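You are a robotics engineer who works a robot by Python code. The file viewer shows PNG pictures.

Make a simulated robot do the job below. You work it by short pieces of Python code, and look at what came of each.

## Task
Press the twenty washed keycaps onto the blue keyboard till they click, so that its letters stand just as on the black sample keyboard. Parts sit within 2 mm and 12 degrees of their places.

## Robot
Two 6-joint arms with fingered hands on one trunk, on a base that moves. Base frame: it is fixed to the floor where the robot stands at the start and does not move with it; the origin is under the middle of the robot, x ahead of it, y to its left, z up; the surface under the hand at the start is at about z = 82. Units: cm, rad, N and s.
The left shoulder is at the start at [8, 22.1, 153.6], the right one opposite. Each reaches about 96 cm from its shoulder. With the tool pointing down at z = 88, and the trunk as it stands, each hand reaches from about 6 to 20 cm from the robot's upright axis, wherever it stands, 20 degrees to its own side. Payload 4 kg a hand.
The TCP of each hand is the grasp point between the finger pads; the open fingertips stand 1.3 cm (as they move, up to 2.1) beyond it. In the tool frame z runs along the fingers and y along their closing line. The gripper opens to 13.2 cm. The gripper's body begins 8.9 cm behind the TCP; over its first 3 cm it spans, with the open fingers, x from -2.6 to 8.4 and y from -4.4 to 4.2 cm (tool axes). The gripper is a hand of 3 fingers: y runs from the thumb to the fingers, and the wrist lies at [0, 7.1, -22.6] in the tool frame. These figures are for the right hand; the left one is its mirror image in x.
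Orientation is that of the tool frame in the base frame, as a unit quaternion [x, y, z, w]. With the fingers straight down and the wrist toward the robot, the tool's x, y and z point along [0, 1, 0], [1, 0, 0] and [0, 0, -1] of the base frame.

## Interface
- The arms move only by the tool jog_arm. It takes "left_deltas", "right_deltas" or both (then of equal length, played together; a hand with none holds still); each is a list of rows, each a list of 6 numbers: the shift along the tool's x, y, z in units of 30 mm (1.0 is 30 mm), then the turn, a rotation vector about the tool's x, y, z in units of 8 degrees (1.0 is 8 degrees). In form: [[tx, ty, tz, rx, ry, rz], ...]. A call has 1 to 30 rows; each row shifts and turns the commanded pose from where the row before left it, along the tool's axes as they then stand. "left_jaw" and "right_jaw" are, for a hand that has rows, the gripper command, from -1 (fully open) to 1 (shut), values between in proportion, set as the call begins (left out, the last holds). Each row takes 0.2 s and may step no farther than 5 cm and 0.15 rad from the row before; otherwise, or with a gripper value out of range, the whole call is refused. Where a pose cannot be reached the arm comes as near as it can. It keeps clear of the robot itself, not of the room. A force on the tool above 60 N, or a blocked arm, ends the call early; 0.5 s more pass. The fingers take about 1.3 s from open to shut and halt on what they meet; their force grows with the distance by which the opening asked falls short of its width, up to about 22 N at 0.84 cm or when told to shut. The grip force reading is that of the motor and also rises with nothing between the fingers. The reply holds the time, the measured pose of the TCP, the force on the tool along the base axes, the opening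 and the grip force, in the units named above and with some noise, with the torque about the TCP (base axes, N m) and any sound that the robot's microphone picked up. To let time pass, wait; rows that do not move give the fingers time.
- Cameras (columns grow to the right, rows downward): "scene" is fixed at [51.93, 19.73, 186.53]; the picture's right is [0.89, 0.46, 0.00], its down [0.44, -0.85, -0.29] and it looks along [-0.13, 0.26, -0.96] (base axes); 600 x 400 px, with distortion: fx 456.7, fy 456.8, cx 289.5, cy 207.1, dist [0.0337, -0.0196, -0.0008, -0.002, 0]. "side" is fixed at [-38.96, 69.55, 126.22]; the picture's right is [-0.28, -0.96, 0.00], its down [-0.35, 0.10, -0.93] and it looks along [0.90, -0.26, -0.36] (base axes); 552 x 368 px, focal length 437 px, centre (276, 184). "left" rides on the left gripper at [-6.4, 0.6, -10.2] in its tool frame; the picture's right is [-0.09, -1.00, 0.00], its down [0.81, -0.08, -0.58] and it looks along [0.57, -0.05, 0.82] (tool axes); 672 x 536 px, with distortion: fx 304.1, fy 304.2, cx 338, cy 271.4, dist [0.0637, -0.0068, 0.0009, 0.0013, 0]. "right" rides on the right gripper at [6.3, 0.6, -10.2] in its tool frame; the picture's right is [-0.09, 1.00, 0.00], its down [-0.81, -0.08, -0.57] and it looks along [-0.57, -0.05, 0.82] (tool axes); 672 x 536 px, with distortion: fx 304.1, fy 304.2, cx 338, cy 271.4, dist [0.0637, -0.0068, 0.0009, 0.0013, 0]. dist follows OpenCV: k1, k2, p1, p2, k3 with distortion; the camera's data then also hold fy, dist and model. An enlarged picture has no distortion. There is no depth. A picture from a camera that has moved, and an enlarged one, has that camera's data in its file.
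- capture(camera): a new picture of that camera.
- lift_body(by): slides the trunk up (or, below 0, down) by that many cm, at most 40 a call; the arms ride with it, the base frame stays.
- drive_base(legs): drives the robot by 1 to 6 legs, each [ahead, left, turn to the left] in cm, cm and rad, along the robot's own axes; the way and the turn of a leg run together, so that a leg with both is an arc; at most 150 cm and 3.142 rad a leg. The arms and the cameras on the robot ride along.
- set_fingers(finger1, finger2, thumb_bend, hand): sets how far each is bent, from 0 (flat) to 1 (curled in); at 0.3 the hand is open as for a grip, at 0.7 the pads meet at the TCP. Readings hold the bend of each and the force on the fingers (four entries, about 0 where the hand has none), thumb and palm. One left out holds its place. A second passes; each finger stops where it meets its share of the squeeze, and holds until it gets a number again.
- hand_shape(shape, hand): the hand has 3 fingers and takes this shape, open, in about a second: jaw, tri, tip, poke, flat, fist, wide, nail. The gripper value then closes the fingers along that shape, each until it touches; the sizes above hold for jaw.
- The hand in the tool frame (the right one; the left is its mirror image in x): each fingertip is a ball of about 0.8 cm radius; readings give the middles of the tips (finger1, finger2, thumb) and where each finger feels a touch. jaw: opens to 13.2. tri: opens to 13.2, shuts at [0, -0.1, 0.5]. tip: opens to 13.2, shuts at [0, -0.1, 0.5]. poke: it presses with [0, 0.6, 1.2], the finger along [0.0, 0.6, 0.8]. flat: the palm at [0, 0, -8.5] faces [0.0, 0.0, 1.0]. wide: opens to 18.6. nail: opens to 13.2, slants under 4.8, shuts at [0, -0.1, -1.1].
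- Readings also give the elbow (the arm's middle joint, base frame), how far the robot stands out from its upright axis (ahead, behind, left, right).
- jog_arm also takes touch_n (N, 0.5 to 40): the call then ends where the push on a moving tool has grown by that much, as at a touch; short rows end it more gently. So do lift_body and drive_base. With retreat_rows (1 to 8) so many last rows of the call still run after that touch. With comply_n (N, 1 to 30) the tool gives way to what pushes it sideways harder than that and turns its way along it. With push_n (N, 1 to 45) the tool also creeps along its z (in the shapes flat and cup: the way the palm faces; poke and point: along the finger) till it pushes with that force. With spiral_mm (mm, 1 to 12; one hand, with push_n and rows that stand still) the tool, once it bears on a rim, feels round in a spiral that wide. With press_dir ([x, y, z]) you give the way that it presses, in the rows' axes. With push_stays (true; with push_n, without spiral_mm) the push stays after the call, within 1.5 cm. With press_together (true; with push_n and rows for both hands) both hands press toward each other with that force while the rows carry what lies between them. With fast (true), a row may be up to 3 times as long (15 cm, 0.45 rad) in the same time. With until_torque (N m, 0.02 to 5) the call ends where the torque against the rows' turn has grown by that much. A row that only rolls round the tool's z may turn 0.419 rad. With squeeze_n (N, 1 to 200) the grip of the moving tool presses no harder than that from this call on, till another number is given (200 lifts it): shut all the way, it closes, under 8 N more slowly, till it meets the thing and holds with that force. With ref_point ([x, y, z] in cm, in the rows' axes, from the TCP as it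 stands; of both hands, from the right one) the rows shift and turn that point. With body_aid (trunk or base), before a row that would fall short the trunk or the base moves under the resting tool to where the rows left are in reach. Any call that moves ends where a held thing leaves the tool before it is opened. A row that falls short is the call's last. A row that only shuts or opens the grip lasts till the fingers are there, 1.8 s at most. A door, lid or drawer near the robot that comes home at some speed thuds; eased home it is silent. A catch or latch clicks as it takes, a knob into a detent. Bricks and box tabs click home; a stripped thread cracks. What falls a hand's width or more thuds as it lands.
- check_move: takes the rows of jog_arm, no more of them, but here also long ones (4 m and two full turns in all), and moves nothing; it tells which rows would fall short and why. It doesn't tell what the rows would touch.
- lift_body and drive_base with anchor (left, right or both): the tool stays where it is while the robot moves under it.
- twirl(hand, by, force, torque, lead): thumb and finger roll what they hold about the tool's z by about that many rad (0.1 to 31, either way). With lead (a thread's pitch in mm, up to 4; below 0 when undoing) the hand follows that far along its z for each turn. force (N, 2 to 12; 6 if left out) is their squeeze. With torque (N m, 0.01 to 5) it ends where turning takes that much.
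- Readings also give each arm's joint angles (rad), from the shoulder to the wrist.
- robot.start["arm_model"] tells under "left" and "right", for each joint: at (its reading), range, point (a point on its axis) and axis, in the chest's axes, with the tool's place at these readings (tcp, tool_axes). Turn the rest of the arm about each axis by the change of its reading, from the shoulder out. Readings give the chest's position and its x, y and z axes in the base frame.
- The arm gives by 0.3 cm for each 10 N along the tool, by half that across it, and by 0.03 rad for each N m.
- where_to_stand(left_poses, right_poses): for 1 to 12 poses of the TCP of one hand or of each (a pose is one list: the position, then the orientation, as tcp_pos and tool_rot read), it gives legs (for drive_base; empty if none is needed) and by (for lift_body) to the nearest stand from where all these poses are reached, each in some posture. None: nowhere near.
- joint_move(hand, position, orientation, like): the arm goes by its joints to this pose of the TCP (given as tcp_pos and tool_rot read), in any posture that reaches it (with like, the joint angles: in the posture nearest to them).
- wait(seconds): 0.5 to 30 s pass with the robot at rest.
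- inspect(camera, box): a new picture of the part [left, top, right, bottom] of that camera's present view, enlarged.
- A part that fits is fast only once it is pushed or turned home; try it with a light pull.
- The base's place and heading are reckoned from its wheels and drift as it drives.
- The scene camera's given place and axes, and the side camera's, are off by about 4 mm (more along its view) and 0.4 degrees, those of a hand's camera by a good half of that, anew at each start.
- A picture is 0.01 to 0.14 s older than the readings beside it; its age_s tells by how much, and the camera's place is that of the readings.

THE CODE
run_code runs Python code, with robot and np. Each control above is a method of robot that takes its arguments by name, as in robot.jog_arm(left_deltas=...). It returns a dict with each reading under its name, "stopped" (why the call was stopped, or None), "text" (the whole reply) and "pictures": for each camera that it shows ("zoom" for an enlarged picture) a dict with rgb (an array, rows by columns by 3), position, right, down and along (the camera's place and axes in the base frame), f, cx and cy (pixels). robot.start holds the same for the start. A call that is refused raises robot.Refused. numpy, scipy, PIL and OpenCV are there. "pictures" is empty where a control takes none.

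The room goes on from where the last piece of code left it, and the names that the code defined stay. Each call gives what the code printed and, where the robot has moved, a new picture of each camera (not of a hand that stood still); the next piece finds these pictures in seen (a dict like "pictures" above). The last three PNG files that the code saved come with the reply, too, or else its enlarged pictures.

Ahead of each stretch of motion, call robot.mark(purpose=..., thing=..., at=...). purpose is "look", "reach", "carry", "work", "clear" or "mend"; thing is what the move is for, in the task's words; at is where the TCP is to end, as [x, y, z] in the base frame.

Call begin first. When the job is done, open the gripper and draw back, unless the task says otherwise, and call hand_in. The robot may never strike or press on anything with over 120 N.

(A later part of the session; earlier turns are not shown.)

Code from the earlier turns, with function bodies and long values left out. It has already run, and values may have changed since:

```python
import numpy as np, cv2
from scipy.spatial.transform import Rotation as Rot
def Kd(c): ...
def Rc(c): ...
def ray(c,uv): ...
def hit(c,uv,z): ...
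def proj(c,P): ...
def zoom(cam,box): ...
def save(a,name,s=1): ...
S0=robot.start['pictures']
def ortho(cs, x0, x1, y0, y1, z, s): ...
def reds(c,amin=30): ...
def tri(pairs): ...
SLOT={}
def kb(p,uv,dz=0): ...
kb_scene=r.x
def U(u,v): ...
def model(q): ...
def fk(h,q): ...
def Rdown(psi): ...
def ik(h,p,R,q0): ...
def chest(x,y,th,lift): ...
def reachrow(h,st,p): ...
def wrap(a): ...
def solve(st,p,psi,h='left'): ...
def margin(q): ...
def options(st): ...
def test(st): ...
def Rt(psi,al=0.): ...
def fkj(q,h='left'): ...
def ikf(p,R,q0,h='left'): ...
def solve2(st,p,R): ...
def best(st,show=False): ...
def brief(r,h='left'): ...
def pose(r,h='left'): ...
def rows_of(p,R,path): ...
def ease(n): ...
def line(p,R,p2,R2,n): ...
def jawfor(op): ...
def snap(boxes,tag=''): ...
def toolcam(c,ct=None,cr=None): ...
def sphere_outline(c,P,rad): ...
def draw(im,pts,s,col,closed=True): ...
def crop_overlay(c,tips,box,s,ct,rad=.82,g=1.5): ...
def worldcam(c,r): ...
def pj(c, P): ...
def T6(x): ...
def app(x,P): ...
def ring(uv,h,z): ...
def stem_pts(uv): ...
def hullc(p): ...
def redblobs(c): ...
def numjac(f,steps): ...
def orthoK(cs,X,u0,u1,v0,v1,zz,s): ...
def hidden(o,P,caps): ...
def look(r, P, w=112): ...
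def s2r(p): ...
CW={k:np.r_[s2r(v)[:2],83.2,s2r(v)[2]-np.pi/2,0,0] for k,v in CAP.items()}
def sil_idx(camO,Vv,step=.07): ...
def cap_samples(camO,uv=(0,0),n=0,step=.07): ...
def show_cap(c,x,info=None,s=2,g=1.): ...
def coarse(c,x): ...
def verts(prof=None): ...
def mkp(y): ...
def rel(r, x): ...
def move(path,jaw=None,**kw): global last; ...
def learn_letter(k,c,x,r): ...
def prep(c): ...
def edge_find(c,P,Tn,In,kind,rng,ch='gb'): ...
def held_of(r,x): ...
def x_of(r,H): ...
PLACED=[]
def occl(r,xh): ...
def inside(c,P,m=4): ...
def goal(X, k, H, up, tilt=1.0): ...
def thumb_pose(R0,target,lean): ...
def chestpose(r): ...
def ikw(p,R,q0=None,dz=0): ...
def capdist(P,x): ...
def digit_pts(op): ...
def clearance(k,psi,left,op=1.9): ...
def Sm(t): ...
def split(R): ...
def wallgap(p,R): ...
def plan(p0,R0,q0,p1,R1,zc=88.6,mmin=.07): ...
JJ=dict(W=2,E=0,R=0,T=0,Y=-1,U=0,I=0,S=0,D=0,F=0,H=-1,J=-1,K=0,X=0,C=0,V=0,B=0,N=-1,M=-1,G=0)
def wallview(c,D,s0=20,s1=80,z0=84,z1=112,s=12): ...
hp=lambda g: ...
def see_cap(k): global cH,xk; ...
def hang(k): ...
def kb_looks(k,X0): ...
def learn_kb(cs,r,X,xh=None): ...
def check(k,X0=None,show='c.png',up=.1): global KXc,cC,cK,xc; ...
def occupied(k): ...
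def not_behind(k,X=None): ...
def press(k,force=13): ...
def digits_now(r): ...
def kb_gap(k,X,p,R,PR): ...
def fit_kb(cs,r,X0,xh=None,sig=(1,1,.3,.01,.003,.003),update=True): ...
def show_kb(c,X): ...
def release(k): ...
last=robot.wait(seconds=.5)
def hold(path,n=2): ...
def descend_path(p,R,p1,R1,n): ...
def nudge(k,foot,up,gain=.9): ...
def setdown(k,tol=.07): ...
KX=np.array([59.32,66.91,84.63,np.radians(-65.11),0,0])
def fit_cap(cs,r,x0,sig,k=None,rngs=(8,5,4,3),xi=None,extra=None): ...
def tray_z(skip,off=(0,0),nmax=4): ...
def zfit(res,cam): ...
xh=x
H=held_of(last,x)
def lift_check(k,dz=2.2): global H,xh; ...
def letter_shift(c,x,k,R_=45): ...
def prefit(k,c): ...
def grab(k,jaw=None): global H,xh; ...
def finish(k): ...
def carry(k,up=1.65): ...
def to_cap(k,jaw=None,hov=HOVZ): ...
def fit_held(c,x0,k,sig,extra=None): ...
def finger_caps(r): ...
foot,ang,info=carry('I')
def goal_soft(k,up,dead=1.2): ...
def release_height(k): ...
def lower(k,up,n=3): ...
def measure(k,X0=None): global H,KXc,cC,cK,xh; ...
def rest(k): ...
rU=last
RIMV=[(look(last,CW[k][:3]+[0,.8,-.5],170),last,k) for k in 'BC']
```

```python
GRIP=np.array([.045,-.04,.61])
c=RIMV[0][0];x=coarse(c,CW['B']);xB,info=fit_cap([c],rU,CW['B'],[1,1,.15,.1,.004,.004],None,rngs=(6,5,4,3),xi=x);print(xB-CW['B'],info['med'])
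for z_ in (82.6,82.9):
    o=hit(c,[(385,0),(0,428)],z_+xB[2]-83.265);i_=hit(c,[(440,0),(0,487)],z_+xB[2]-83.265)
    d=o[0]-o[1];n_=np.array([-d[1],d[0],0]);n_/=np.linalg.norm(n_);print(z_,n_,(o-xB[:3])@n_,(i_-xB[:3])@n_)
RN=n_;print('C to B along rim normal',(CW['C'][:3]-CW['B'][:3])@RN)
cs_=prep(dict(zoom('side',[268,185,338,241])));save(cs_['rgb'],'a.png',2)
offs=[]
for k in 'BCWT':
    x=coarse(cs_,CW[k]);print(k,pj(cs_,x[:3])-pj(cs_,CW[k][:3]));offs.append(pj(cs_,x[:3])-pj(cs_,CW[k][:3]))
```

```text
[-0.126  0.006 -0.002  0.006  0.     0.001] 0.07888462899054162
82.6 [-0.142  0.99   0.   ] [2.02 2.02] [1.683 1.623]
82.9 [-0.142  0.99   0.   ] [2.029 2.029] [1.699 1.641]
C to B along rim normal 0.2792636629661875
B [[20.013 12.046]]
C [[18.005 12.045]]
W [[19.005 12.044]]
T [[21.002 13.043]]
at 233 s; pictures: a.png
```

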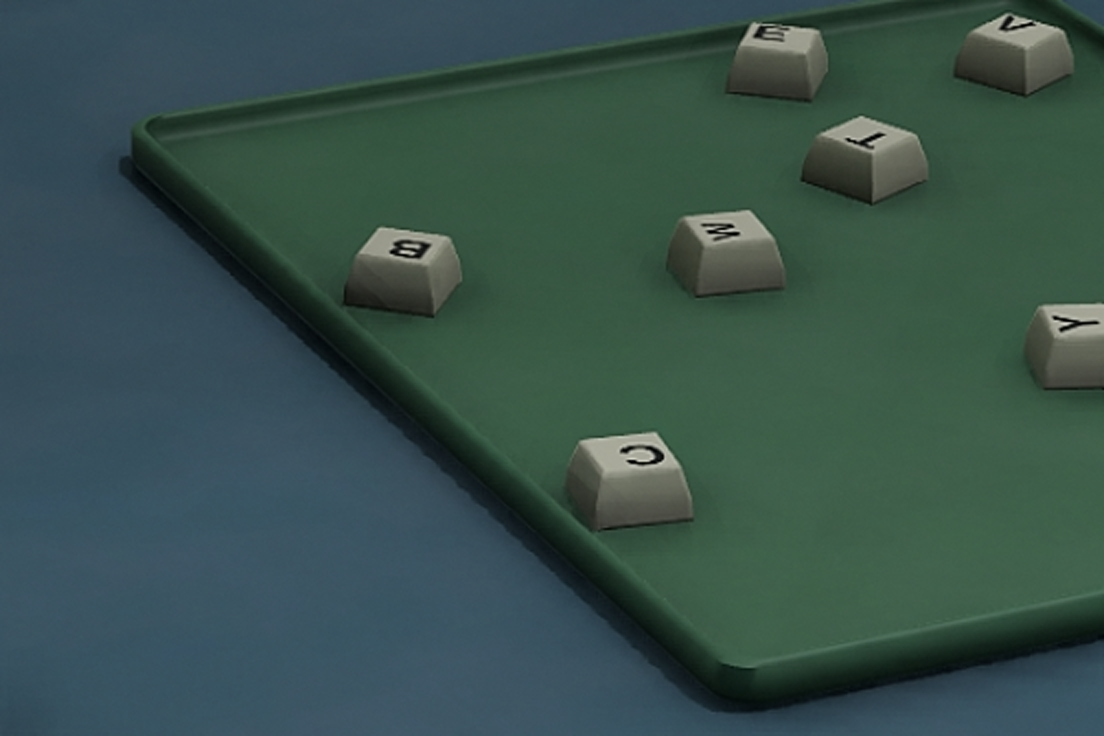

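```python
RIM0=float(CW['B'][:3]@RN)+1.66
def rim_gap(k,psi,op,gz=.61,dx=0.):
    P,Rr=digit_pts(op);P=P.copy();nail=Rr<.1;P[nail,0]+=np.sign(P[nail,0]-np.round(P[nail,0]/1.18)*1.18)*.05
    R=Rdown(psi);Pw=(P-[.045+dx,-.04,0])@R.T+CW[k][:3]+[0,0,gz]
    s=Pw@RN-(RIM0+.18);z=Pw[:,2]-(82.313+.48-.18)
    return round(float((np.hypot(s,np.maximum(z,0))-.18-Rr).min()),2)
for k in 'BC':
    for j in (0,-1,2,1):
        psi=CW[k][3]+j*np.pi/2
        print(k,j,round(np.degrees(wrap(psi))),[rim_gap(k,psi,op) for op in (2.6,2.,1.6,1.3,.9)],[rim_gap(k,psi,op,.68) for op in (2.,1.6,.9)])
for k,j in (('B',-1),('C',-1),('W',0),('Y',0)):
    for dz in (4,6,8,10,12):
        R1=Rdown(CW[k][3]+j*np.pi/2);R2=Rdown(KX[3]+j*np.pi/2);s0=app(KX,[*SLOT[k],1.5])[0];pp,Rp=thumb_pose(R2,s0-[0,0,1.],10)
        print(k,dz,[round(ikw(a,b,dz=dz)[1],2) for a,b in ((CW[k][:3]+[0,0,.6],R1),(CW[k][:3]+[0,0,3.2],R1),(s0,R2),(pp,Rp))])
```

```text
B 0 55 [-0.11, -0.24, -0.24, -0.25, -0.23] [-0.24, -0.17, -0.16]
B -1 -35 [-0.22, -0.09, 0.01, 0.1, 0.23] [-0.03, 0.05, 0.25]
B 2 -125 [-0.16, -0.15, -0.09, -0.01, 0.12] [-0.15, -0.03, 0.15]
B 1 145 [-0.1, -0.25, -0.23, -0.25, -0.24] [-0.25, -0.16, -0.21]
C 0 88 [-0.2, -0.25, -0.22, -0.24, -0.24] [-0.23, -0.2, -0.21]
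C -1 -2 [0.12, 0.07, 0.04, 0.01, -0.03] [0.07, 0.04, -0.03]
C 2 -92 [-0.05, -0.17, -0.22, -0.22, -0.15] [-0.1, -0.22, -0.11]
C 1 178 [-0.25, -0.25, -0.25, -0.24, -0.24] [-0.24, -0.2, -0.17]
B 4 [np.float64(0.05), np.float64(-0.06), np.float64(0.08), np.float64(0.05)]
B 6 [np.float64(0.16), np.float64(0.02), np.float64(0.09), np.float64(0.05)]
B 8 [-1, np.float64(0.12), np.float64(0.1), np.float64(0.06)]
B 10 [-1, np.float64(0.01), np.float64(0.12), np.float64(0.07)]
B 12 [-1, -1, np.float64(0.14), np.float64(0.08)]
C 4 [np.float64(-0.16), np.float64(-0.24), np.float64(-0.03), np.float64(-0.05)]
C 6 [np.float64(-0.1), np.float64(-0.18), np.float64(-0.02), np.float64(-0.04)]
C 8 [np.float64(-0.03), np.float64(-0.12), np.float64(-0.02), np.float64(-0.04)]
C 10 [np.float64(0.05), np.float64(-0.05), np.float64(-0.01), np.float64(-0.03)]
C 12 [np.float64(0.13), np.float64(0.02), np.float64(0.0), np.float64(-0.03)]
W 4 [np.float64(0.09), np.float64(-0.03), np.float64(0.5), np.float64(0.53)]
W 6 [np.float64(-0.04), np.float64(0.06), np.float64(0.42), np.float64(0.49)]
W 8 [-1, np.float64(0.16), np.float64(0.24), np.float64(0.34)]
W 10 [-1, -1, -1, np.float64(0.04)]
W 12 [-1, -1, -1, -1]
Y 4 [np.float64(-0.03), np.float64(-0.13), np.float64(0.41), np.float64(0.5)]
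Y 6 [np.float64(0.05), np.float64(-0.06), np.float64(0.24), np.float64(0.37)]
Y 8 [np.float64(0.15), np.float64(0.02), -1, np.float64(0.14)]
Y 10 [np.float64(-0.04), np.float64(0.12), -1, -1]
Y 12 [-1, np.float64(0.17), -1, -1]
at 233 s; pictures: none, as the robot has not moved
```

```python
import inspect as _i
print({k:(np.round(v[:3],2),round(np.degrees(v[3]))) for k,v in CW.items() if k not in PLACED})
```

```text
{'E': (array([63.96, 28.48, 83.26]), -122), 'V': (array([63.06, 23.6 , 83.26]), -146), 'T': (array([58.56, 28.67, 83.26]), 31), 'B': (array([55.67, 39.15, 83.26]), 55), 'W': (array([54.88, 32.94, 83.26]), -1), 'Y': (array([49.12, 28.11, 83.26]), -11), 'C': (array([45.94, 38.03, 83.26]), 88), 'R': (array([43.34, 21.67, 83.26]), -199)}
at 233 s; pictures: none, as the robot has not moved
```

```python
left=[k for k in 'YTREVWBC']
print(clearance('Y',CW['Y'][3]-np.pi/2,left,2.0))
to_cap('Y'); grab('Y')
```

```text
{}
Y {'n': 12, 'turn': -36, 'lean': 4, 'margin': np.float64(0.07), 'wall': np.float64(1.9)}
t 236.7 stop None tcp [48.98, 27.94, 86.36] F [0.5, -0.4, -0.6] open 1.95 grip 0.1
 cap [48.99  28.243 83.31  -0.194  0.     0.   ] vs map [-0.134  0.133  0.045 -0.007  0.     0.   ] 86 0.03 letter pts 52
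t 238.2 stop None tcp [49.12, 28.24, 84.06] F [-0.9, 0.3, 0.5] open 1.95 grip 0.1
 around [-0.049 -0.035  0.031] 127 0.06 -0.0 [0.1, 0.0, 0.0, 0.0, 0.0, 0.1]
t 239.5 stop None tcp [49.13, 28.27, 84.05] F [-0.3, 0.0, 1.2] open 0.97 grip 2.7
 gripped [ 0.013 -0.072  0.633] [ 0.009 -0.452  0.712] 96 0.06 [1.5, 1.4, 0.0, 0.1, 3.5, 0.1] [[-0.79, 0.79, 0.79], [0.68, 0.79, 0.84], [-0.02, -0.79, 0.57]]
at 240 s; pictures: scene, left, side, a.png
```

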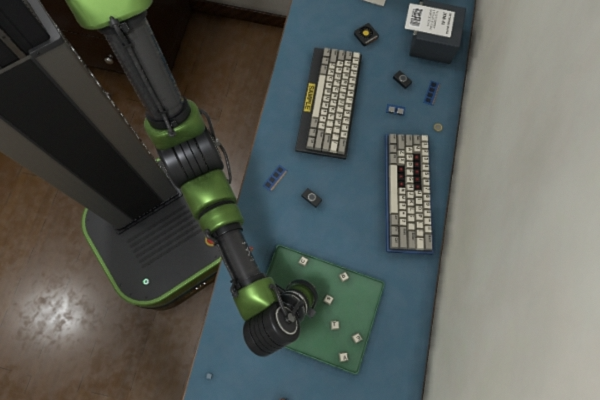

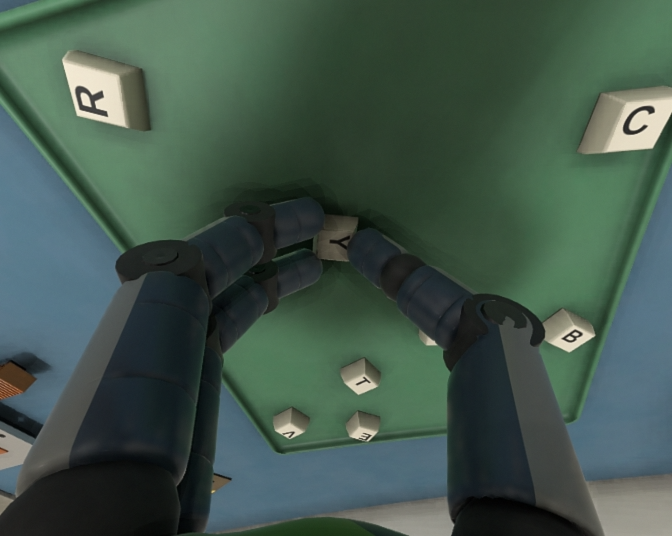

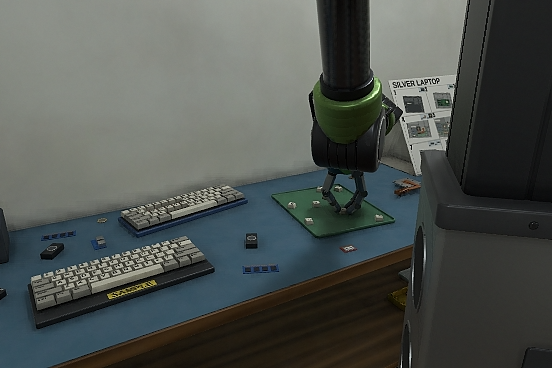

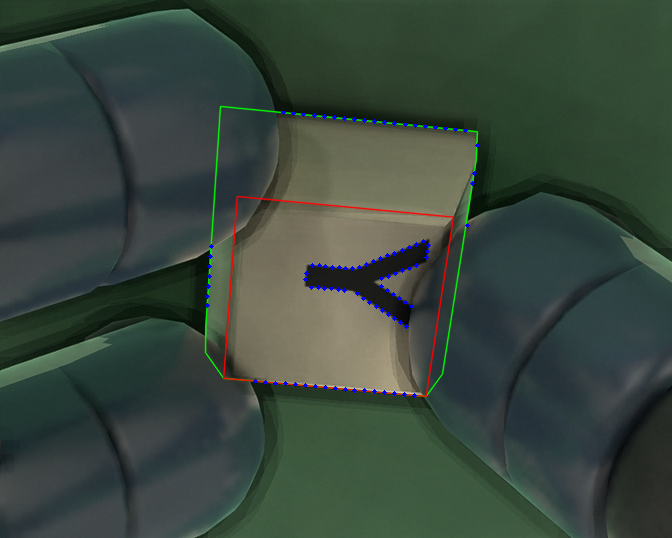

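```python
foot,ang,info=carry('Y')
print(release_height('Y'))
```

```text
Y {'n': 14, 'turn': -53, 'lean': 0, 'margin': np.float64(0.06), 'wall': np.float64(2.5)}
t 243.5 stop None tcp [61.22, 66.32, 86.6] F [-0.1, 0.0, 0.4] open 0.91 grip 3.0
 held [0.002 0.031 0.681] [ 2.938 -3.242  3.11 ] 91 0.07 0.005 | kb [59.295 66.625 84.581] [-64.999  -0.125   0.094] {'used': '045689DFGIKLOPUcrtv', 'med': 0.56}
 cap off slot (u,v,up) [-0.354 -0.339  1.336] ang [ 0.468  2.358 -2.166]
1.0000000000000007
at 243 s; pictures: scene, left, side, b.png
```

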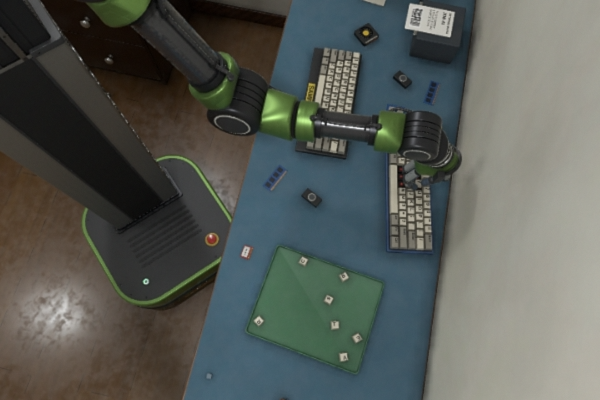

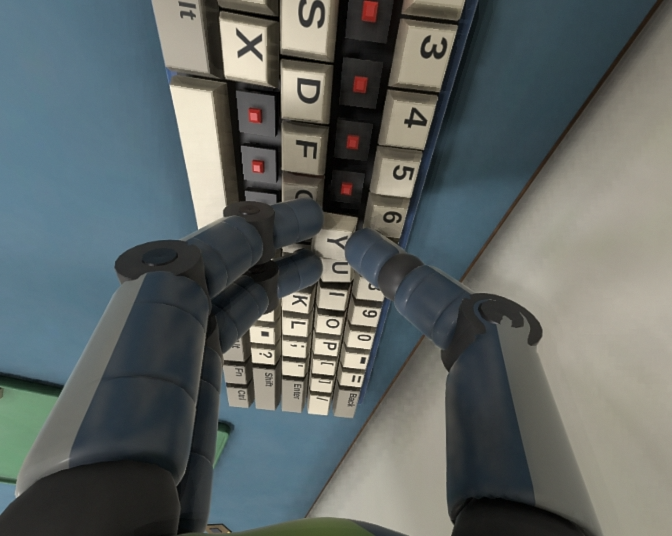

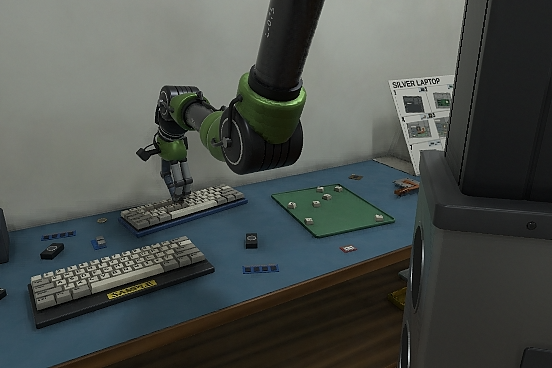

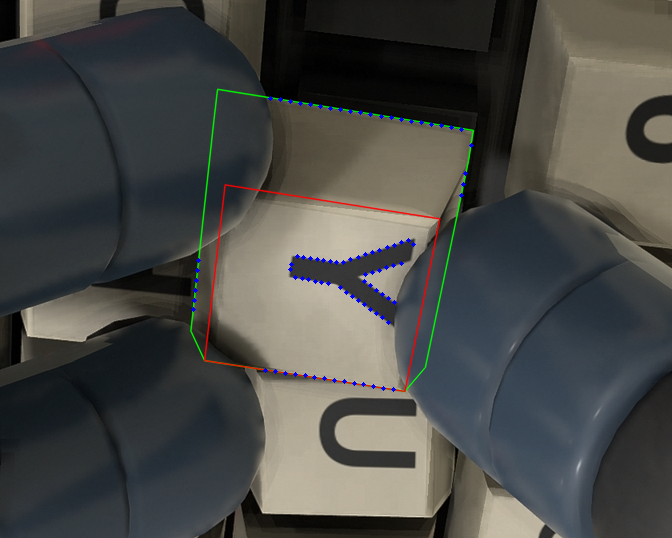

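```python
ok=setdown('Y');print(ok, last['left_joint angles'])
```

```text
release height 1.0
t 244.6 stop None tcp [61.85, 66.23, 86.42] F [1.0, 0.4, 0.3] open 0.91 grip 2.3
 held [0.014 0.031 0.701] [ 2.73  -3.055  3.194] 93 0.09 0.001 | kb [59.412 66.775 84.676] [-65.136  -0.265   0.153] {'used': '045689DFGILOPUcrtv', 'med': 0.61}
 cap off slot (u,v,up) [0.122 0.01  1.035] ang [-0.399  1.129 -0.664]
   [1.5, 1.0, 0.0, 0.1, 2.2, 0.0]
t 245.4 stop None tcp [61.73, 66.41, 86.44] F [0.2, -0.1, 0.8] open 0.91 grip 3.0
 held [0.011 0.03  0.696] [ 2.788 -2.956  3.201] 94 0.09 0.0 | kb [59.347 66.81  84.724] [-65.137  -0.248   0.128] {'used': '045689DFGILOPUcrtv', 'med': 0.47}
 cap off slot (u,v,up) [-0.035  0.022  1.013] ang [-0.314  1.014 -0.666]
   [1.6, 1.1, 0.1, 0.0, 2.2, 0.0]
True [0.773, 0.34, 0.0, 1.325, -0.106, -1.023, -2.908]
at 245 s; pictures: scene, left, side, b.png
```

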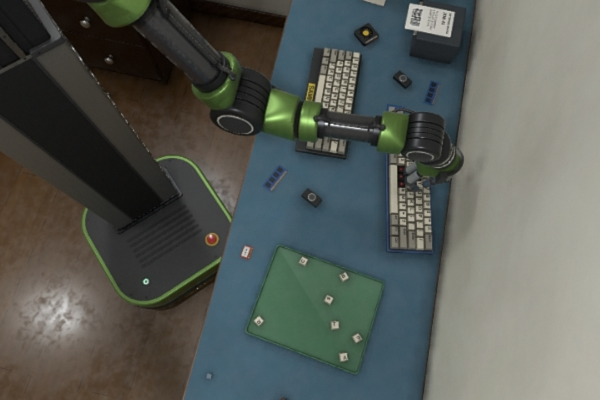

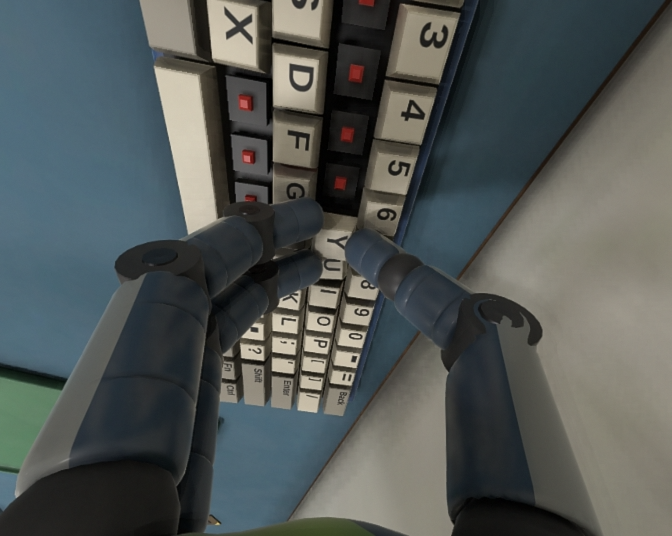

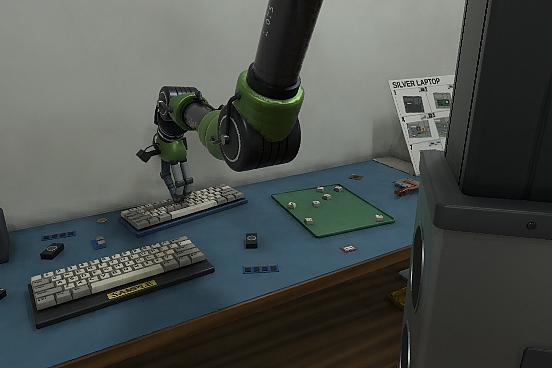

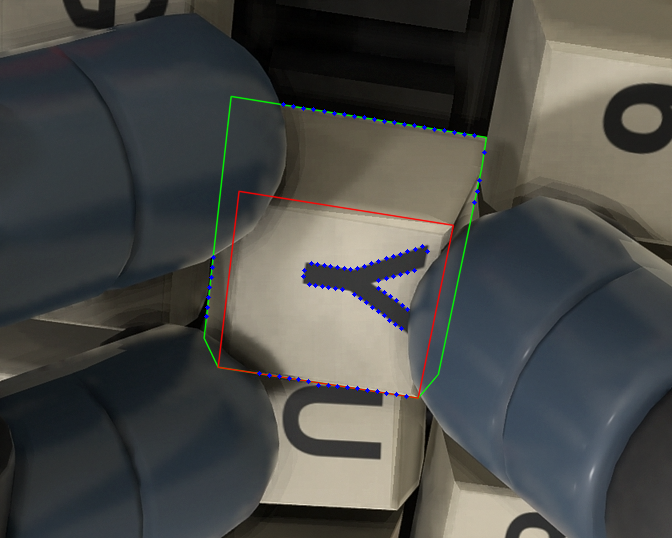

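```python
assert release('Y'),'not on its stem'
assert press('Y'),'no snap'
print(PLACED)
```

```text
t 247.4 stop None tcp [61.83, 66.42, 86.62] F [0.8, -0.3, 0.6] open 1.85 grip 0.1
 kb [59.467 66.897 84.548] [-65.131  -0.225   0.106] {'used': '045689DFGIKLOPUcrtv', 'med': 0.39}
 cap Y top off (u,v,up) [-0.019  0.023  0.102] ang [0.309 0.431 4.221] 139 0.11 0.6090991
 learnt []
t 250.6 stop stopped in row 13 (left hand): the force on the tool changed by as much as was asked; the commanded pose now lies on the row's line, as far along as the tool got tcp [60.07, 65.55, 86.45] F [-2.6, -1.2, 6.0] open 1.86 grip 0.1
   >> ['heard: snap', "stopped in row 13 (left hand): the force on the tool changed by as much as was asked; the commanded pose now lies on the row's line, as far along as the tool got"]
 kb [59.329 66.784 84.604] [-65.189  -0.073  -0.002] {'used': ',.04569DFGHIJKLMNOcrtv', 'med': 0.42}
 cap Y top off (u,v,up) [-0.012  0.017 -0.014] ang [-0.258  0.387  4.006] 65 0.06 0.22853705
 pressed Y True [0.1, 0.0, 0.0, 0.0, 6.1, 0.1] [None, None, [-0.04, -1.98, 1.48]]
 learnt []
['G', 'H', 'J', 'F', 'D', 'S', 'M', 'N', 'X', 'K', 'I', 'U', 'Y']
at 251 s; pictures: scene, left, side, c.png, d.png
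```

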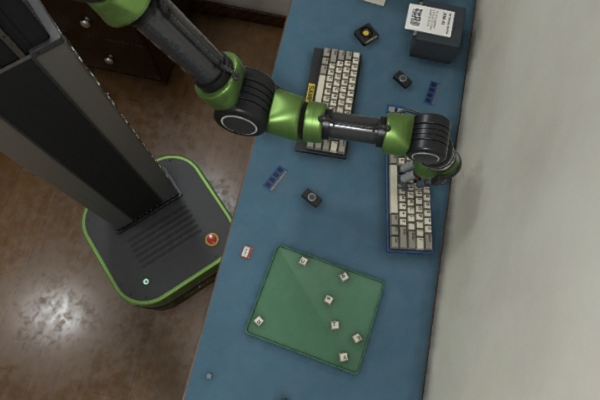

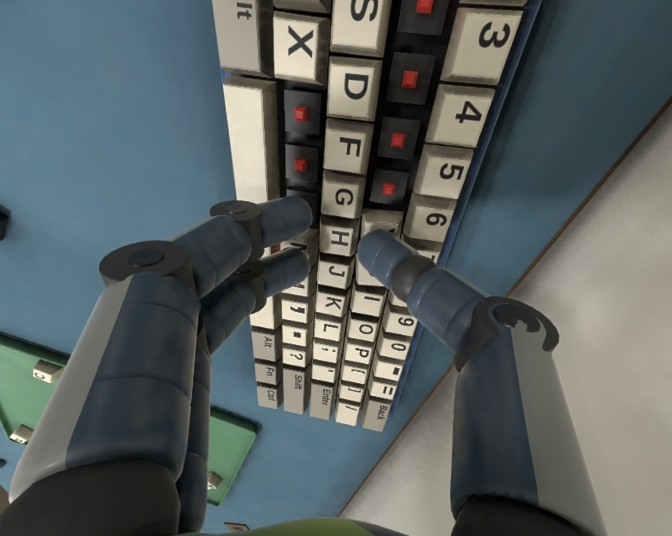

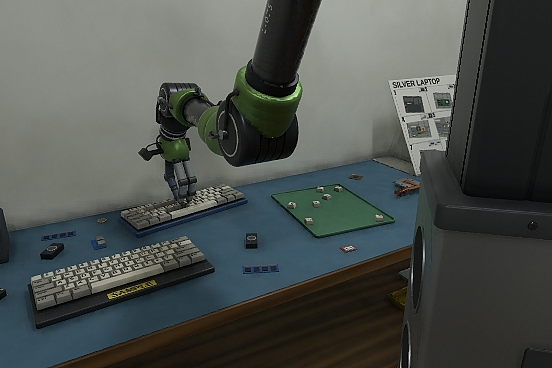

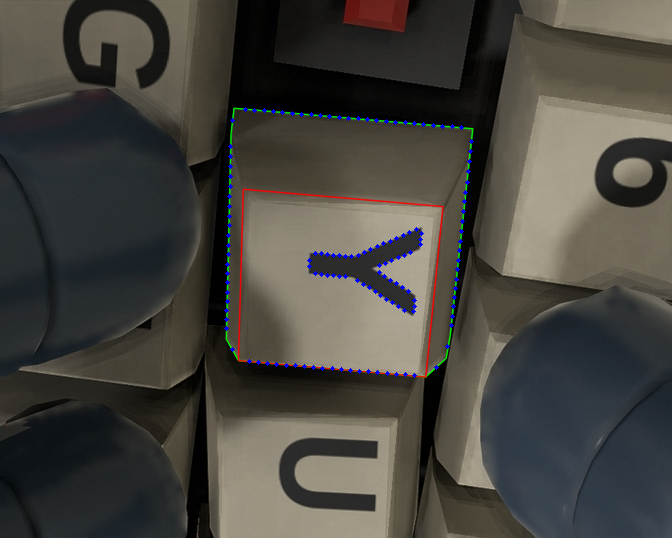

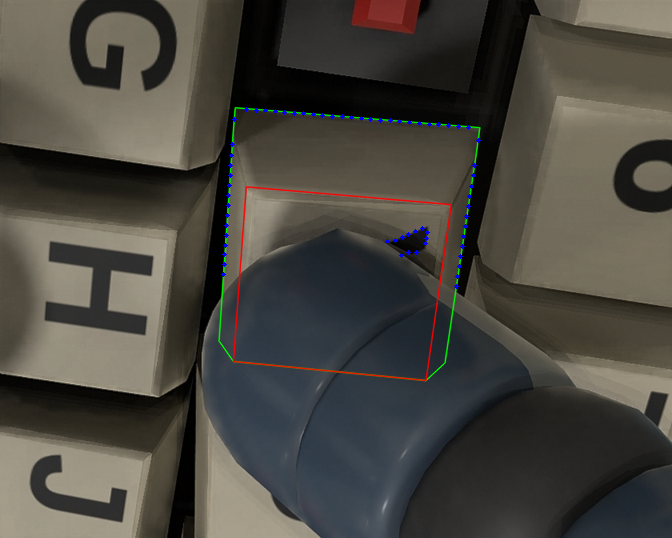

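```python
left=[k for k in 'TREVWBC']
print(clearance('V',CW['V'][3],left,2.0),clearance('R',CW['R'][3],left,2.0),clearance('E',CW['E'][3],left,2.0))
to_cap('V'); grab('V'); finish('V')
```

```text
{} {} {}
V {'n': 13, 'turn': 9, 'lean': 0, 'margin': np.float64(0.03), 'wall': np.float64(3.7)}
t 254.4 stop None tcp [63.11, 23.55, 86.47] F [1.1, 0.1, 0.1] open 1.96 grip 0.0
 cap [62.925 23.582 83.353 -2.552 -0.    -0.001] vs map [-0.14  -0.015  0.088 -0.003 -0.    -0.001] 86 0.07 letter pts 66
t 256.1 stop None tcp [62.9, 23.88, 83.9] F [-1.1, 2.4, 3.3] open 1.97 grip 0.1
 around [0.092 0.062 0.062] 141 0.07 -0.011 [0.1, 3.4, 0.1, 0.1, 0.0, 0.1]
t 256.9 stop None tcp [63.02, 23.86, 83.95] F [-1.4, 2.8, 2.8] open 1.96 grip 0.1
 around [0.089 0.127 0.065]
t 258.1 stop None tcp [62.98, 23.67, 83.87] F [-0.4, 0.9, 0.9] open 0.95 grip 2.9
 gripped [ 0.105 -0.126  0.648] [ 0.171 -0.043  0.468] 114 0.1 [1.9, 1.9, 0.1, 0.0, 4.2, 0.0] [[-0.78, 0.7, 0.74], [0.78, 0.74, 0.76], [0.02, -0.89, 0.7]]
V {'n': 14, 'turn': 82, 'lean': 0, 'margin': np.float64(0.24), 'wall': np.float64(6.5)}
t 262.3 stop None tcp [56.95, 66.71, 86.72] F [0.0, 1.0, 0.1] open 0.86 grip 2.8
 held [ 0.106 -0.055  0.655] [ 3.615  0.33  -2.025] 116 0.09 -0.008 | kb [59.381 66.901 84.633] [-65.096   0.022   0.014] {'used': ',3456AFGXYZrt', 'med': 0.4}
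 cap off slot (u,v,up) [ 0.064 -0.245  1.433] ang [1.303 0.879 2.48 ]
 release height 0.88
t 263.5 stop None tcp [57.17, 66.98, 86.24] F [0.4, -0.1, 0.0] open 0.86 grip 2.9
 held [ 0.107 -0.054  0.658] [ 3.671  0.375 -2.059] 116 0.09 -0.008 | kb [59.366 66.923 84.586] [-65.239   0.02   -0.098] {'used': ',3456AFGXYZrt', 'med': 0.28}
 cap off slot (u,v,up) [-0.053  0.064  0.992] ang [1.145 0.9   1.12 ]
   [1.1, 1.9, 0.1, 0.1, 3.1, 0.0]
t 265.4 stop None tcp [57.06, 67.04, 86.76] F [-0.1, -0.4, -0.1] open 1.93 grip 0.1
 kb [59.299 67.067 84.675] [-65.213  -0.019  -0.05 ] {'used': ',34567FGXYZrt', 'med': 0.28}
 cap V top off (u,v,up) [-0.001  0.02   0.1  ] ang [-0.448  0.043 -3.752] 127 0.04 0.6808651
 learnt []
t 268.2 stop stopped in row 11 (left hand): the force on the tool changed by as much as was asked; the commanded pose now lies on the row's line, as far along as the tool got tcp [58.14, 65.27, 86.53] F [-0.7, -0.6, 6.3] open 1.92 grip 0.1
   >> ['heard: snap', "stopped in row 11 (left hand): the force on the tool changed by as much as was asked; the commanded pose now lies on the row's line, as far along as the tool got"]
 kb [59.438 66.904 84.651] [-64.956   0.009   0.08 ] {'used': '345678AGHNUXYZbclaltt', 'med': 0.28}
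 cap V top off (u,v,up) [ 0.008 -0.001 -0.016] ang [-0.098  0.638 -3.378] 31 0.02 0.048982468
 pressed V True [0.1, 0.0, 0.0, 0.0, 5.4, 0.0] [None, None, [-0.09, -2.19, 1.48]]
 learnt []
DONE V ['G', 'H', 'J', 'F', 'D', 'S', 'M', 'N', 'X', 'K', 'I', 'U', 'Y', 'V']
at 268 s; pictures: scene, left, side, b.png, c.png, d.png
```

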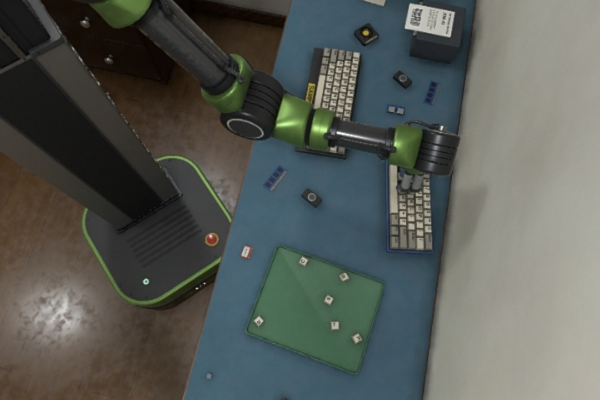

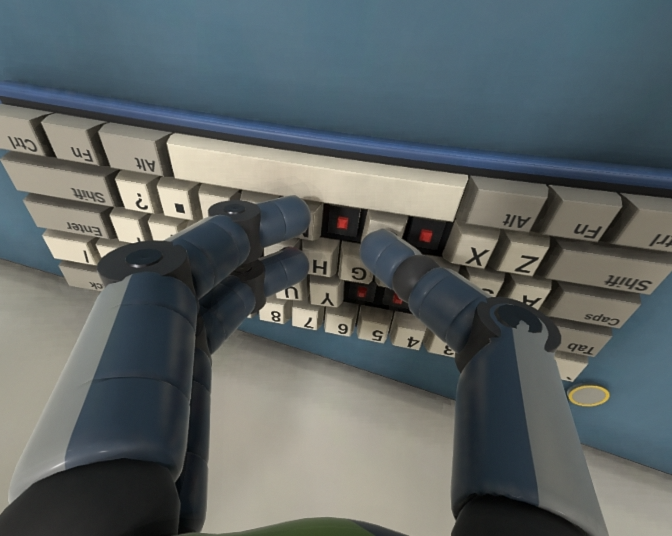

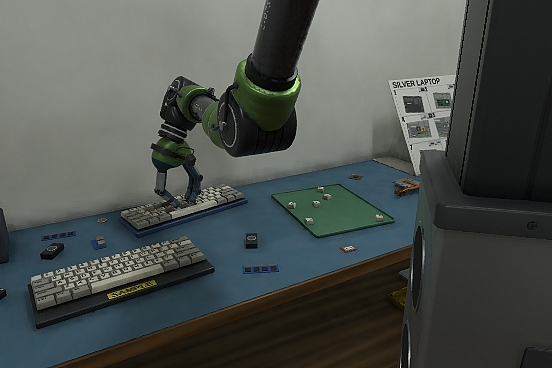

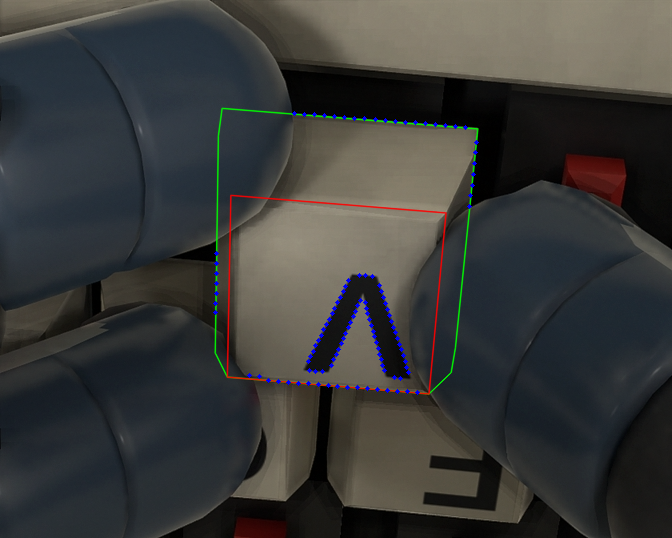

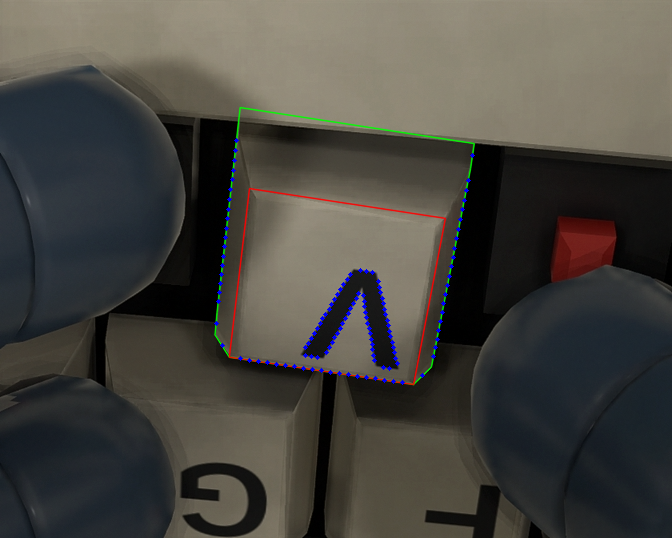

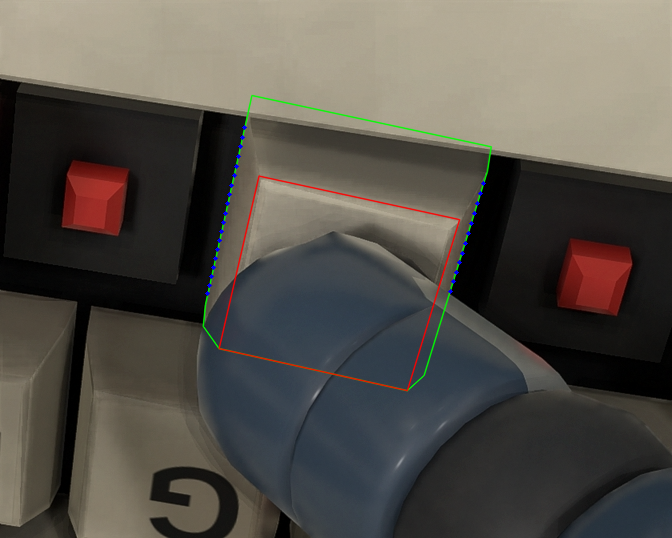

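```python
print(type(S0), S0.keys() if hasattr(S0,'keys') else '')
a=robot.start['pictures']['scene']['rgb'].astype(np.float32);b=robot.capture(camera='scene')['pictures']['scene']['rgb'].astype(np.float32)
def shift(a,b,box):
    x0,y0,x1,y1=box;A=a[y0:y1,x0:x1].mean(2);B=b[y0:y1,x0:x1].mean(2)
    A=(A-A.mean())/A.std();B=(B-B.mean())/B.std()
    w=np.eye(2,3,dtype=np.float32)
    try:
        cc,w=cv2.findTransformECC(A,B,w,cv2.MOTION_TRANSLATION,(3,100,1e-5),None,1);return np.round(w[:,2],2),round(cc,2)
    except Exception as e: return None
for n,bx in dict(C=(294,252,313,270),B=(335,268,353,286),W=(320,291,338,309),T=(326,317,344,334),E=(348,330,366,348),R=(250,312,268,330),kb=(385,225,435,255),obj=(300,186,325,210)).items(): print(n,shift(a,b,bx))
z=zoom('scene',[235,235,395,385]);save(z['rgb'],'a.png',2)
```

```text
<class 'dict'> dict_keys(['scene', 'right', 'left', 'side'])
C (array([0.03, 0.28], dtype=float32), 0.99)
B (array([-0.02,  0.26], dtype=float32), 0.99)
W (array([-0.03,  0.33], dtype=float32), 0.99)
T (array([-0.11,  0.37], dtype=float32), 0.99)
E (array([-0.1 ,  0.41], dtype=float32), 0.99)
R (array([-0.01,  0.04], dtype=float32), 0.99)
kb (array([0.  , 0.06], dtype=float32), 0.99)
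obj (array([-0.  , -0.01], dtype=float32), 1.0)
at 268 s; pictures: a.png
```

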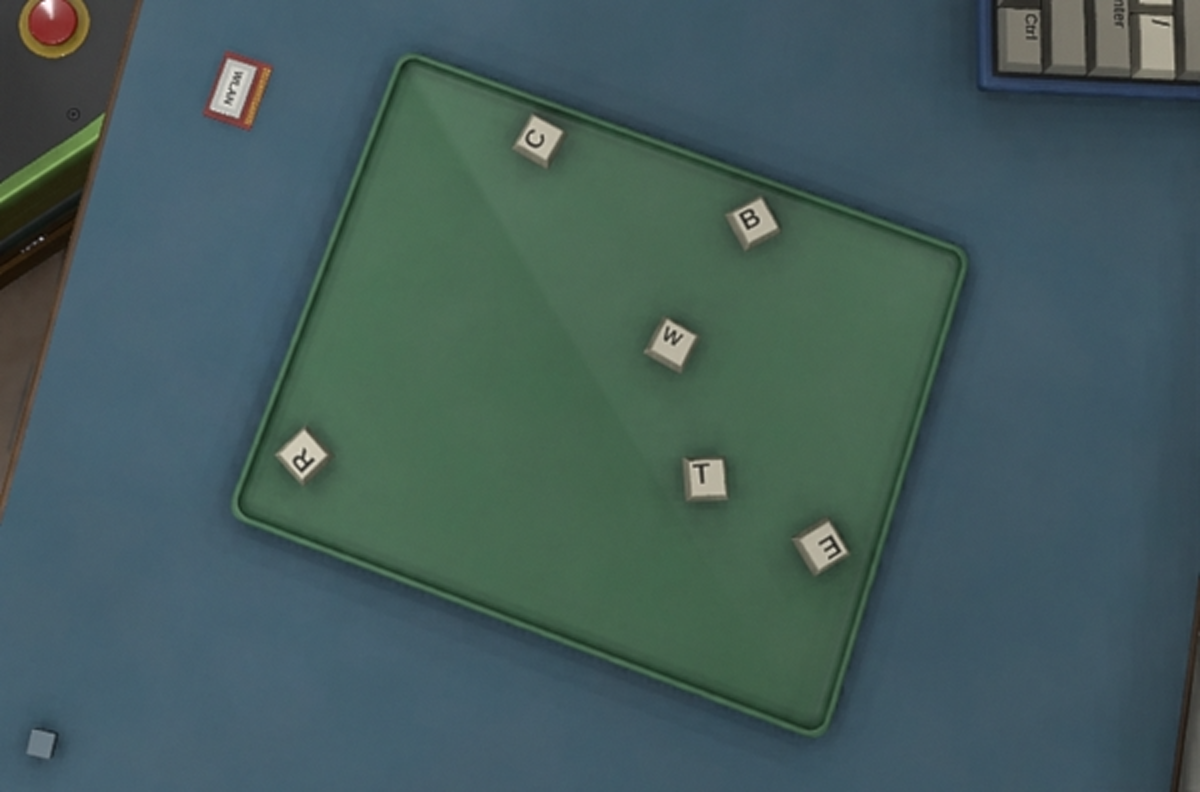

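```python
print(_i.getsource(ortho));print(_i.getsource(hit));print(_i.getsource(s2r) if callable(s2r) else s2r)
ims=[]
for k,bx in dict(R=(236,299,281,329),E=(335,323,380,353),C=(281,246,326,276),B=(322,262,367,292)).items():
    z=zoom('scene',bx);ims.append(z)
save(np.vstack([np.hstack([ims[0]['rgb'],ims[1]['rgb']]),np.hstack([ims[2]['rgb'],ims[3]['rgb']])]),'a.png')
print(ims[0]['rgb'].shape,RIM0,RN)
```

```text
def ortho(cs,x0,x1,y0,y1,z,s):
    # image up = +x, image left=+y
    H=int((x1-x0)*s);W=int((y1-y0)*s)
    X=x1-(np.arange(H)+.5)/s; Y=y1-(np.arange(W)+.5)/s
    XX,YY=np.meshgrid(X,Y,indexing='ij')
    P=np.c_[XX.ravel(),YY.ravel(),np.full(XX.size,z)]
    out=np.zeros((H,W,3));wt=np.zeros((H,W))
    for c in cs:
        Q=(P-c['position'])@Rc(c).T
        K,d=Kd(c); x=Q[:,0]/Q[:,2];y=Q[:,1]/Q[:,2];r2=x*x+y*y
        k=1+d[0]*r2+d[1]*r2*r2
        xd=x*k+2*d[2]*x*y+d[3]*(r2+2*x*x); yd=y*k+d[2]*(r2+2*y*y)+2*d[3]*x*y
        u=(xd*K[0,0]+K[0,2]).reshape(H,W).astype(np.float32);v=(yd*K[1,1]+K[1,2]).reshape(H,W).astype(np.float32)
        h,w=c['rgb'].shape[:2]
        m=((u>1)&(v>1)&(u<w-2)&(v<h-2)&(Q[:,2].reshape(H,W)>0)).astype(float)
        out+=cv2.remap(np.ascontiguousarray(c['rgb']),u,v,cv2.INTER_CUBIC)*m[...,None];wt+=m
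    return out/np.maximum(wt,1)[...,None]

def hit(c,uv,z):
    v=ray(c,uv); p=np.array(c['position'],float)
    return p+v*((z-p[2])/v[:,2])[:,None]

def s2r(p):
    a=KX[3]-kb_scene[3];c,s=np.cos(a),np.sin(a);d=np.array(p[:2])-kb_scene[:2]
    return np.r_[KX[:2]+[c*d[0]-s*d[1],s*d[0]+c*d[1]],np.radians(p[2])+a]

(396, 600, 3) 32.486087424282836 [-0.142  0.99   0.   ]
at 268 s; pictures: a.png
```

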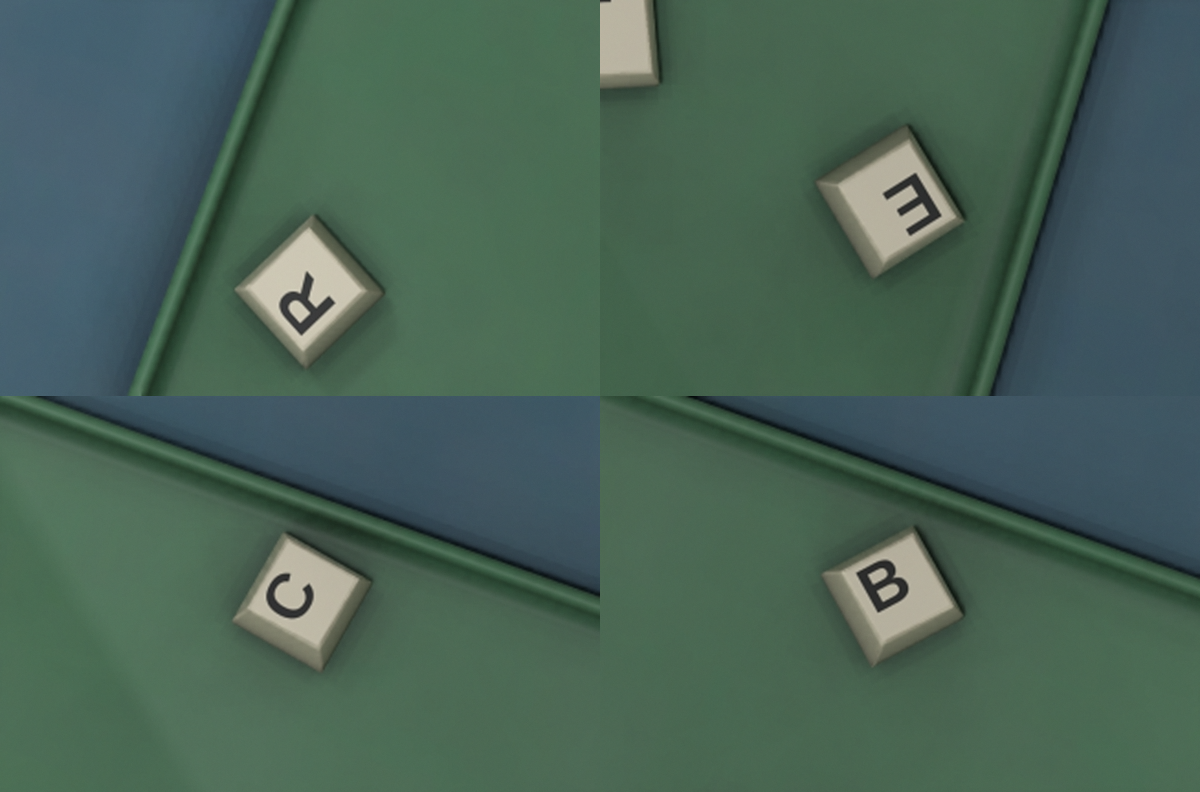

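```python
pts_=dict(R=([(285,0),(143,393)],[(312,225),(368,290),(305,350),(250,290)]),
E=([(498,0),(382,393)],[(240,183),(305,137),(355,212),(283,255)]),
C=([(15,4),(600,212)],[(290,146),(360,187),(320,250),(250,210)]),
B=([(60,0),(600,193)],[(245,174),(310,140),(347,208),(280,243)]))
RIMS={}
for (k,(rm,tp)),z in zip(pts_.items(),ims):
    A_=hit(z,np.array(rm,float),82.68);T_=hit(z,np.array(tp,float),83.265);c=T_.mean(0)
    d=A_[1]-A_[0];d/=np.linalg.norm(d);n=np.array([d[1],-d[0],0]);s=(A_[0]-c)@n
    if s<0: n=-n;s=-s
    a=KX[3]-kb_scene[3];n=Rot.from_rotvec([0,0,a]).apply(n)
    RIMS[k]=(n,s);print(k,n,'centre of rim from cap centre',round(s,2),'top side',np.linalg.norm(T_-np.roll(T_,1,0),axis=1).round(2))
def rim_gap2(k,psi,op,gz=.61,dx=0.,dy=0.,lean=None):
    n,s0=RIMS[k];P,Rr=digit_pts(op);P=P.copy();nail=Rr<.1;P[nail,0]+=np.sign(P[nail,0]-np.round(P[nail,0]/1.18)*1.18)*.05
    R=Rdown(psi)
    if lean is not None: R=R@Rot.from_rotvec(np.radians(lean)).as_matrix()
    Pw=(P-[.045+dx,-.04+dy,gz])@R.T
    s=Pw@n-s0;z=Pw[:,2]+83.265-(82.313+.48-.18)
    g=np.hypot(s,np.maximum(z,0))-.18-Rr
    return round(float(g.min()),2)
for k in 'RECB':
    for j in (0,-1,2,1):
        psi=CW[k][3]+j*np.pi/2
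        print(k,j,round(np.degrees(wrap(psi))),[rim_gap2(k,psi,op) for op in (2.0,1.8,1.6,1.3,.95)],[round(ikw(CW[k][:3]+[0,0,.6],Rdown(psi),dz=dz)[1],2) for dz in (0,3,6,9,12)])
```

```text
R [-0.989 -0.151  0.   ] centre of rim from cap centre 2.07 top side [1.46 1.42 1.41 1.34]
E [0.99  0.141 0.   ] centre of rim from cap centre 2.32 top side [1.31 1.32 1.41 1.39]
C [-0.137  0.991  0.   ] centre of rim from cap centre 1.62 top side [1.32 1.4  1.3  1.39]
B [-0.136  0.991  0.   ] centre of rim from cap centre 1.86 top side [1.3  1.27 1.3  1.31]
R 0 161 [-0.25, -0.25, -0.24, -0.22, -0.14] [np.float64(0.34), np.float64(0.37), np.float64(0.41), np.float64(0.45), np.float64(0.51)]
R -1 71 [0.47, 0.51, 0.55, 0.61, 0.67] [np.float64(0.51), np.float64(0.57), np.float64(0.65), np.float64(0.72), np.float64(0.76)]
R 2 -19 [-0.11, -0.11, -0.06, 0.04, 0.18] [np.float64(-0.19), np.float64(-0.09), np.float64(0.02), np.float64(0.15), -1]
R 1 -109 [-0.23, -0.22, -0.21, -0.18, -0.19] [np.float64(0.11), np.float64(0.19), np.float64(0.27), np.float64(0.36), np.float64(0.47)]
E 0 -122 [0.4, 0.45, 0.5, 0.58, 0.68] [np.float64(0.36), -1, -1, -1, -1]
E -1 148 [0.13, 0.21, 0.28, 0.37, 0.48] [np.float64(0.14), np.float64(0.17), np.float64(0.21), np.float64(0.28), -1]
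E 2 58 [-0.22, -0.2, -0.19, -0.22, -0.16] [-1, -1, -1, -1, -1]
E 1 -32 [-0.22, -0.2, -0.25, -0.14, -0.16] [-1, -1, -1, -1, -1]
C 0 88 [-0.25, -0.25, -0.23, -0.25, -0.25] [np.float64(0.42), np.float64(0.49), np.float64(0.55), np.float64(0.63), np.float64(0.7)]
C -1 -2 [0.11, 0.1, 0.09, 0.06, 0.03] [np.float64(-0.28), np.float64(-0.19), np.float64(-0.1), np.float64(0.01), np.float64(0.13)]
C 2 -92 [-0.18, -0.19, -0.23, -0.25, -0.14] [np.float64(0.1), np.float64(0.17), np.float64(0.25), np.float64(0.32), np.float64(0.41)]
C 1 178 [-0.24, -0.24, -0.24, -0.23, -0.22] [np.float64(0.24), np.float64(0.26), np.float64(0.29), np.float64(0.33), np.float64(0.37)]
B 0 55 [-0.22, -0.23, -0.24, -0.25, -0.23] [np.float64(0.14), np.float64(0.23), np.float64(0.32), np.float64(0.4), -1]
B -1 -35 [-0.07, -0.02, 0.03, 0.13, 0.24] [np.float64(-0.11), np.float64(0.01), np.float64(0.16), -1, -1]
B 2 -125 [-0.13, -0.11, -0.08, 0.0, 0.12] [np.float64(0.56), np.float64(0.63), np.float64(0.71), np.float64(0.75), np.float64(0.58)]
B 1 145 [-0.22, -0.22, -0.24, -0.25, -0.24] [np.float64(0.38), np.float64(0.42), np.float64(0.46), np.float64(0.51), np.float64(0.58)]
at 268 s; pictures: none, as the robot has not moved
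```

```python
JJ['R']=-1
to_cap('T');print(last['text'])
```

```text
T {'n': 17, 'turn': 96, 'lean': 32, 'margin': np.float64(0.1), 'wall': np.float64(6.2)}
t 272.6 stop None tcp [58.39, 28.79, 86.5] F [-0.1, 0.4, -0.3] open 2.0 grip 0.1
 cap [58.29  28.716 83.199  0.533 -0.001  0.001] vs map [-0.269  0.043 -0.066 -0.006 -0.001  0.001] 86 0.12 letter pts 52
clock: 272.6
left_tcp_pos: [58.39, 28.79, 86.5]
left_tool_rot: [0.495, 0.869, -0.003, 0.004]
left_contact_force: [-0.1, 0.4, -0.3]
left_mean force: [-0.01, -0.03, -0.38]
left_torque: [0.02, 0.04, -0.02]
left_opening: 2.0
left_grasp_force: 0.1
left_shape: tip
left_bend: [0.64, 0.64, 0.63]
left_finger forces: [0.0, 0.0, 0.1, 0.1, 0.0, 0.0]
left_fingertips: [[-1.2, 1.75, 0.49], [1.22, 1.82, 0.64], [-0.06, -1.98, 0.35]]
left_joint angles: [0.187, 0.646, 0.0, 0.827, 0.541, -1.92, 0.908]
left_elbow: [32.03, 42.96, 116.48]
right_tcp_pos: [39.69, -16.54, 93.3]
right_tool_rot: [0.958, 0.287, -0.001, -0.001]
right_contact_force: [0.2, -0.2, -0.3]
right_mean force: [-0.12, 0.08, -0.07]
right_torque: [0.0, 0.01, -0.02]
right_opening: 13.2
right_grasp_force: 0.0
right_shape: jaw
right_bend: [0.3, 0.3, 0.3]
right_finger forces: [0.0, 0.0, 0.0, 0.0, 0.0, 0.0]
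right_fingertips: [[1.26, 7.35, 0.49], [-1.2, 7.42, 0.55], [0.0, -7.55, 0.35]]
right_joint angles: [0.047, 0.977, 0.0, 0.401, 0.314, -2.007, 0.49]
right_elbow: [15.27, -5.48, 126.14]
left joints allow a turn about the tool's z of: [3.84, -2.094]
trunk travel left (down, up): [-69.4, 14.6]
robot x, y, heading: [-9.98, 34.58, -0.488]
stands out: [80.2, 29.0, 38.8, 30.4]
chest position: [-9.63, 34.53, 144.17]
chest axes: [[0.8817, -0.4718, -0.0039], [0.4718, 0.8817, -0.0002], [0.0035, -0.0016, 1.0]]
at 273 s; pictures: scene, left, side, a.png
```

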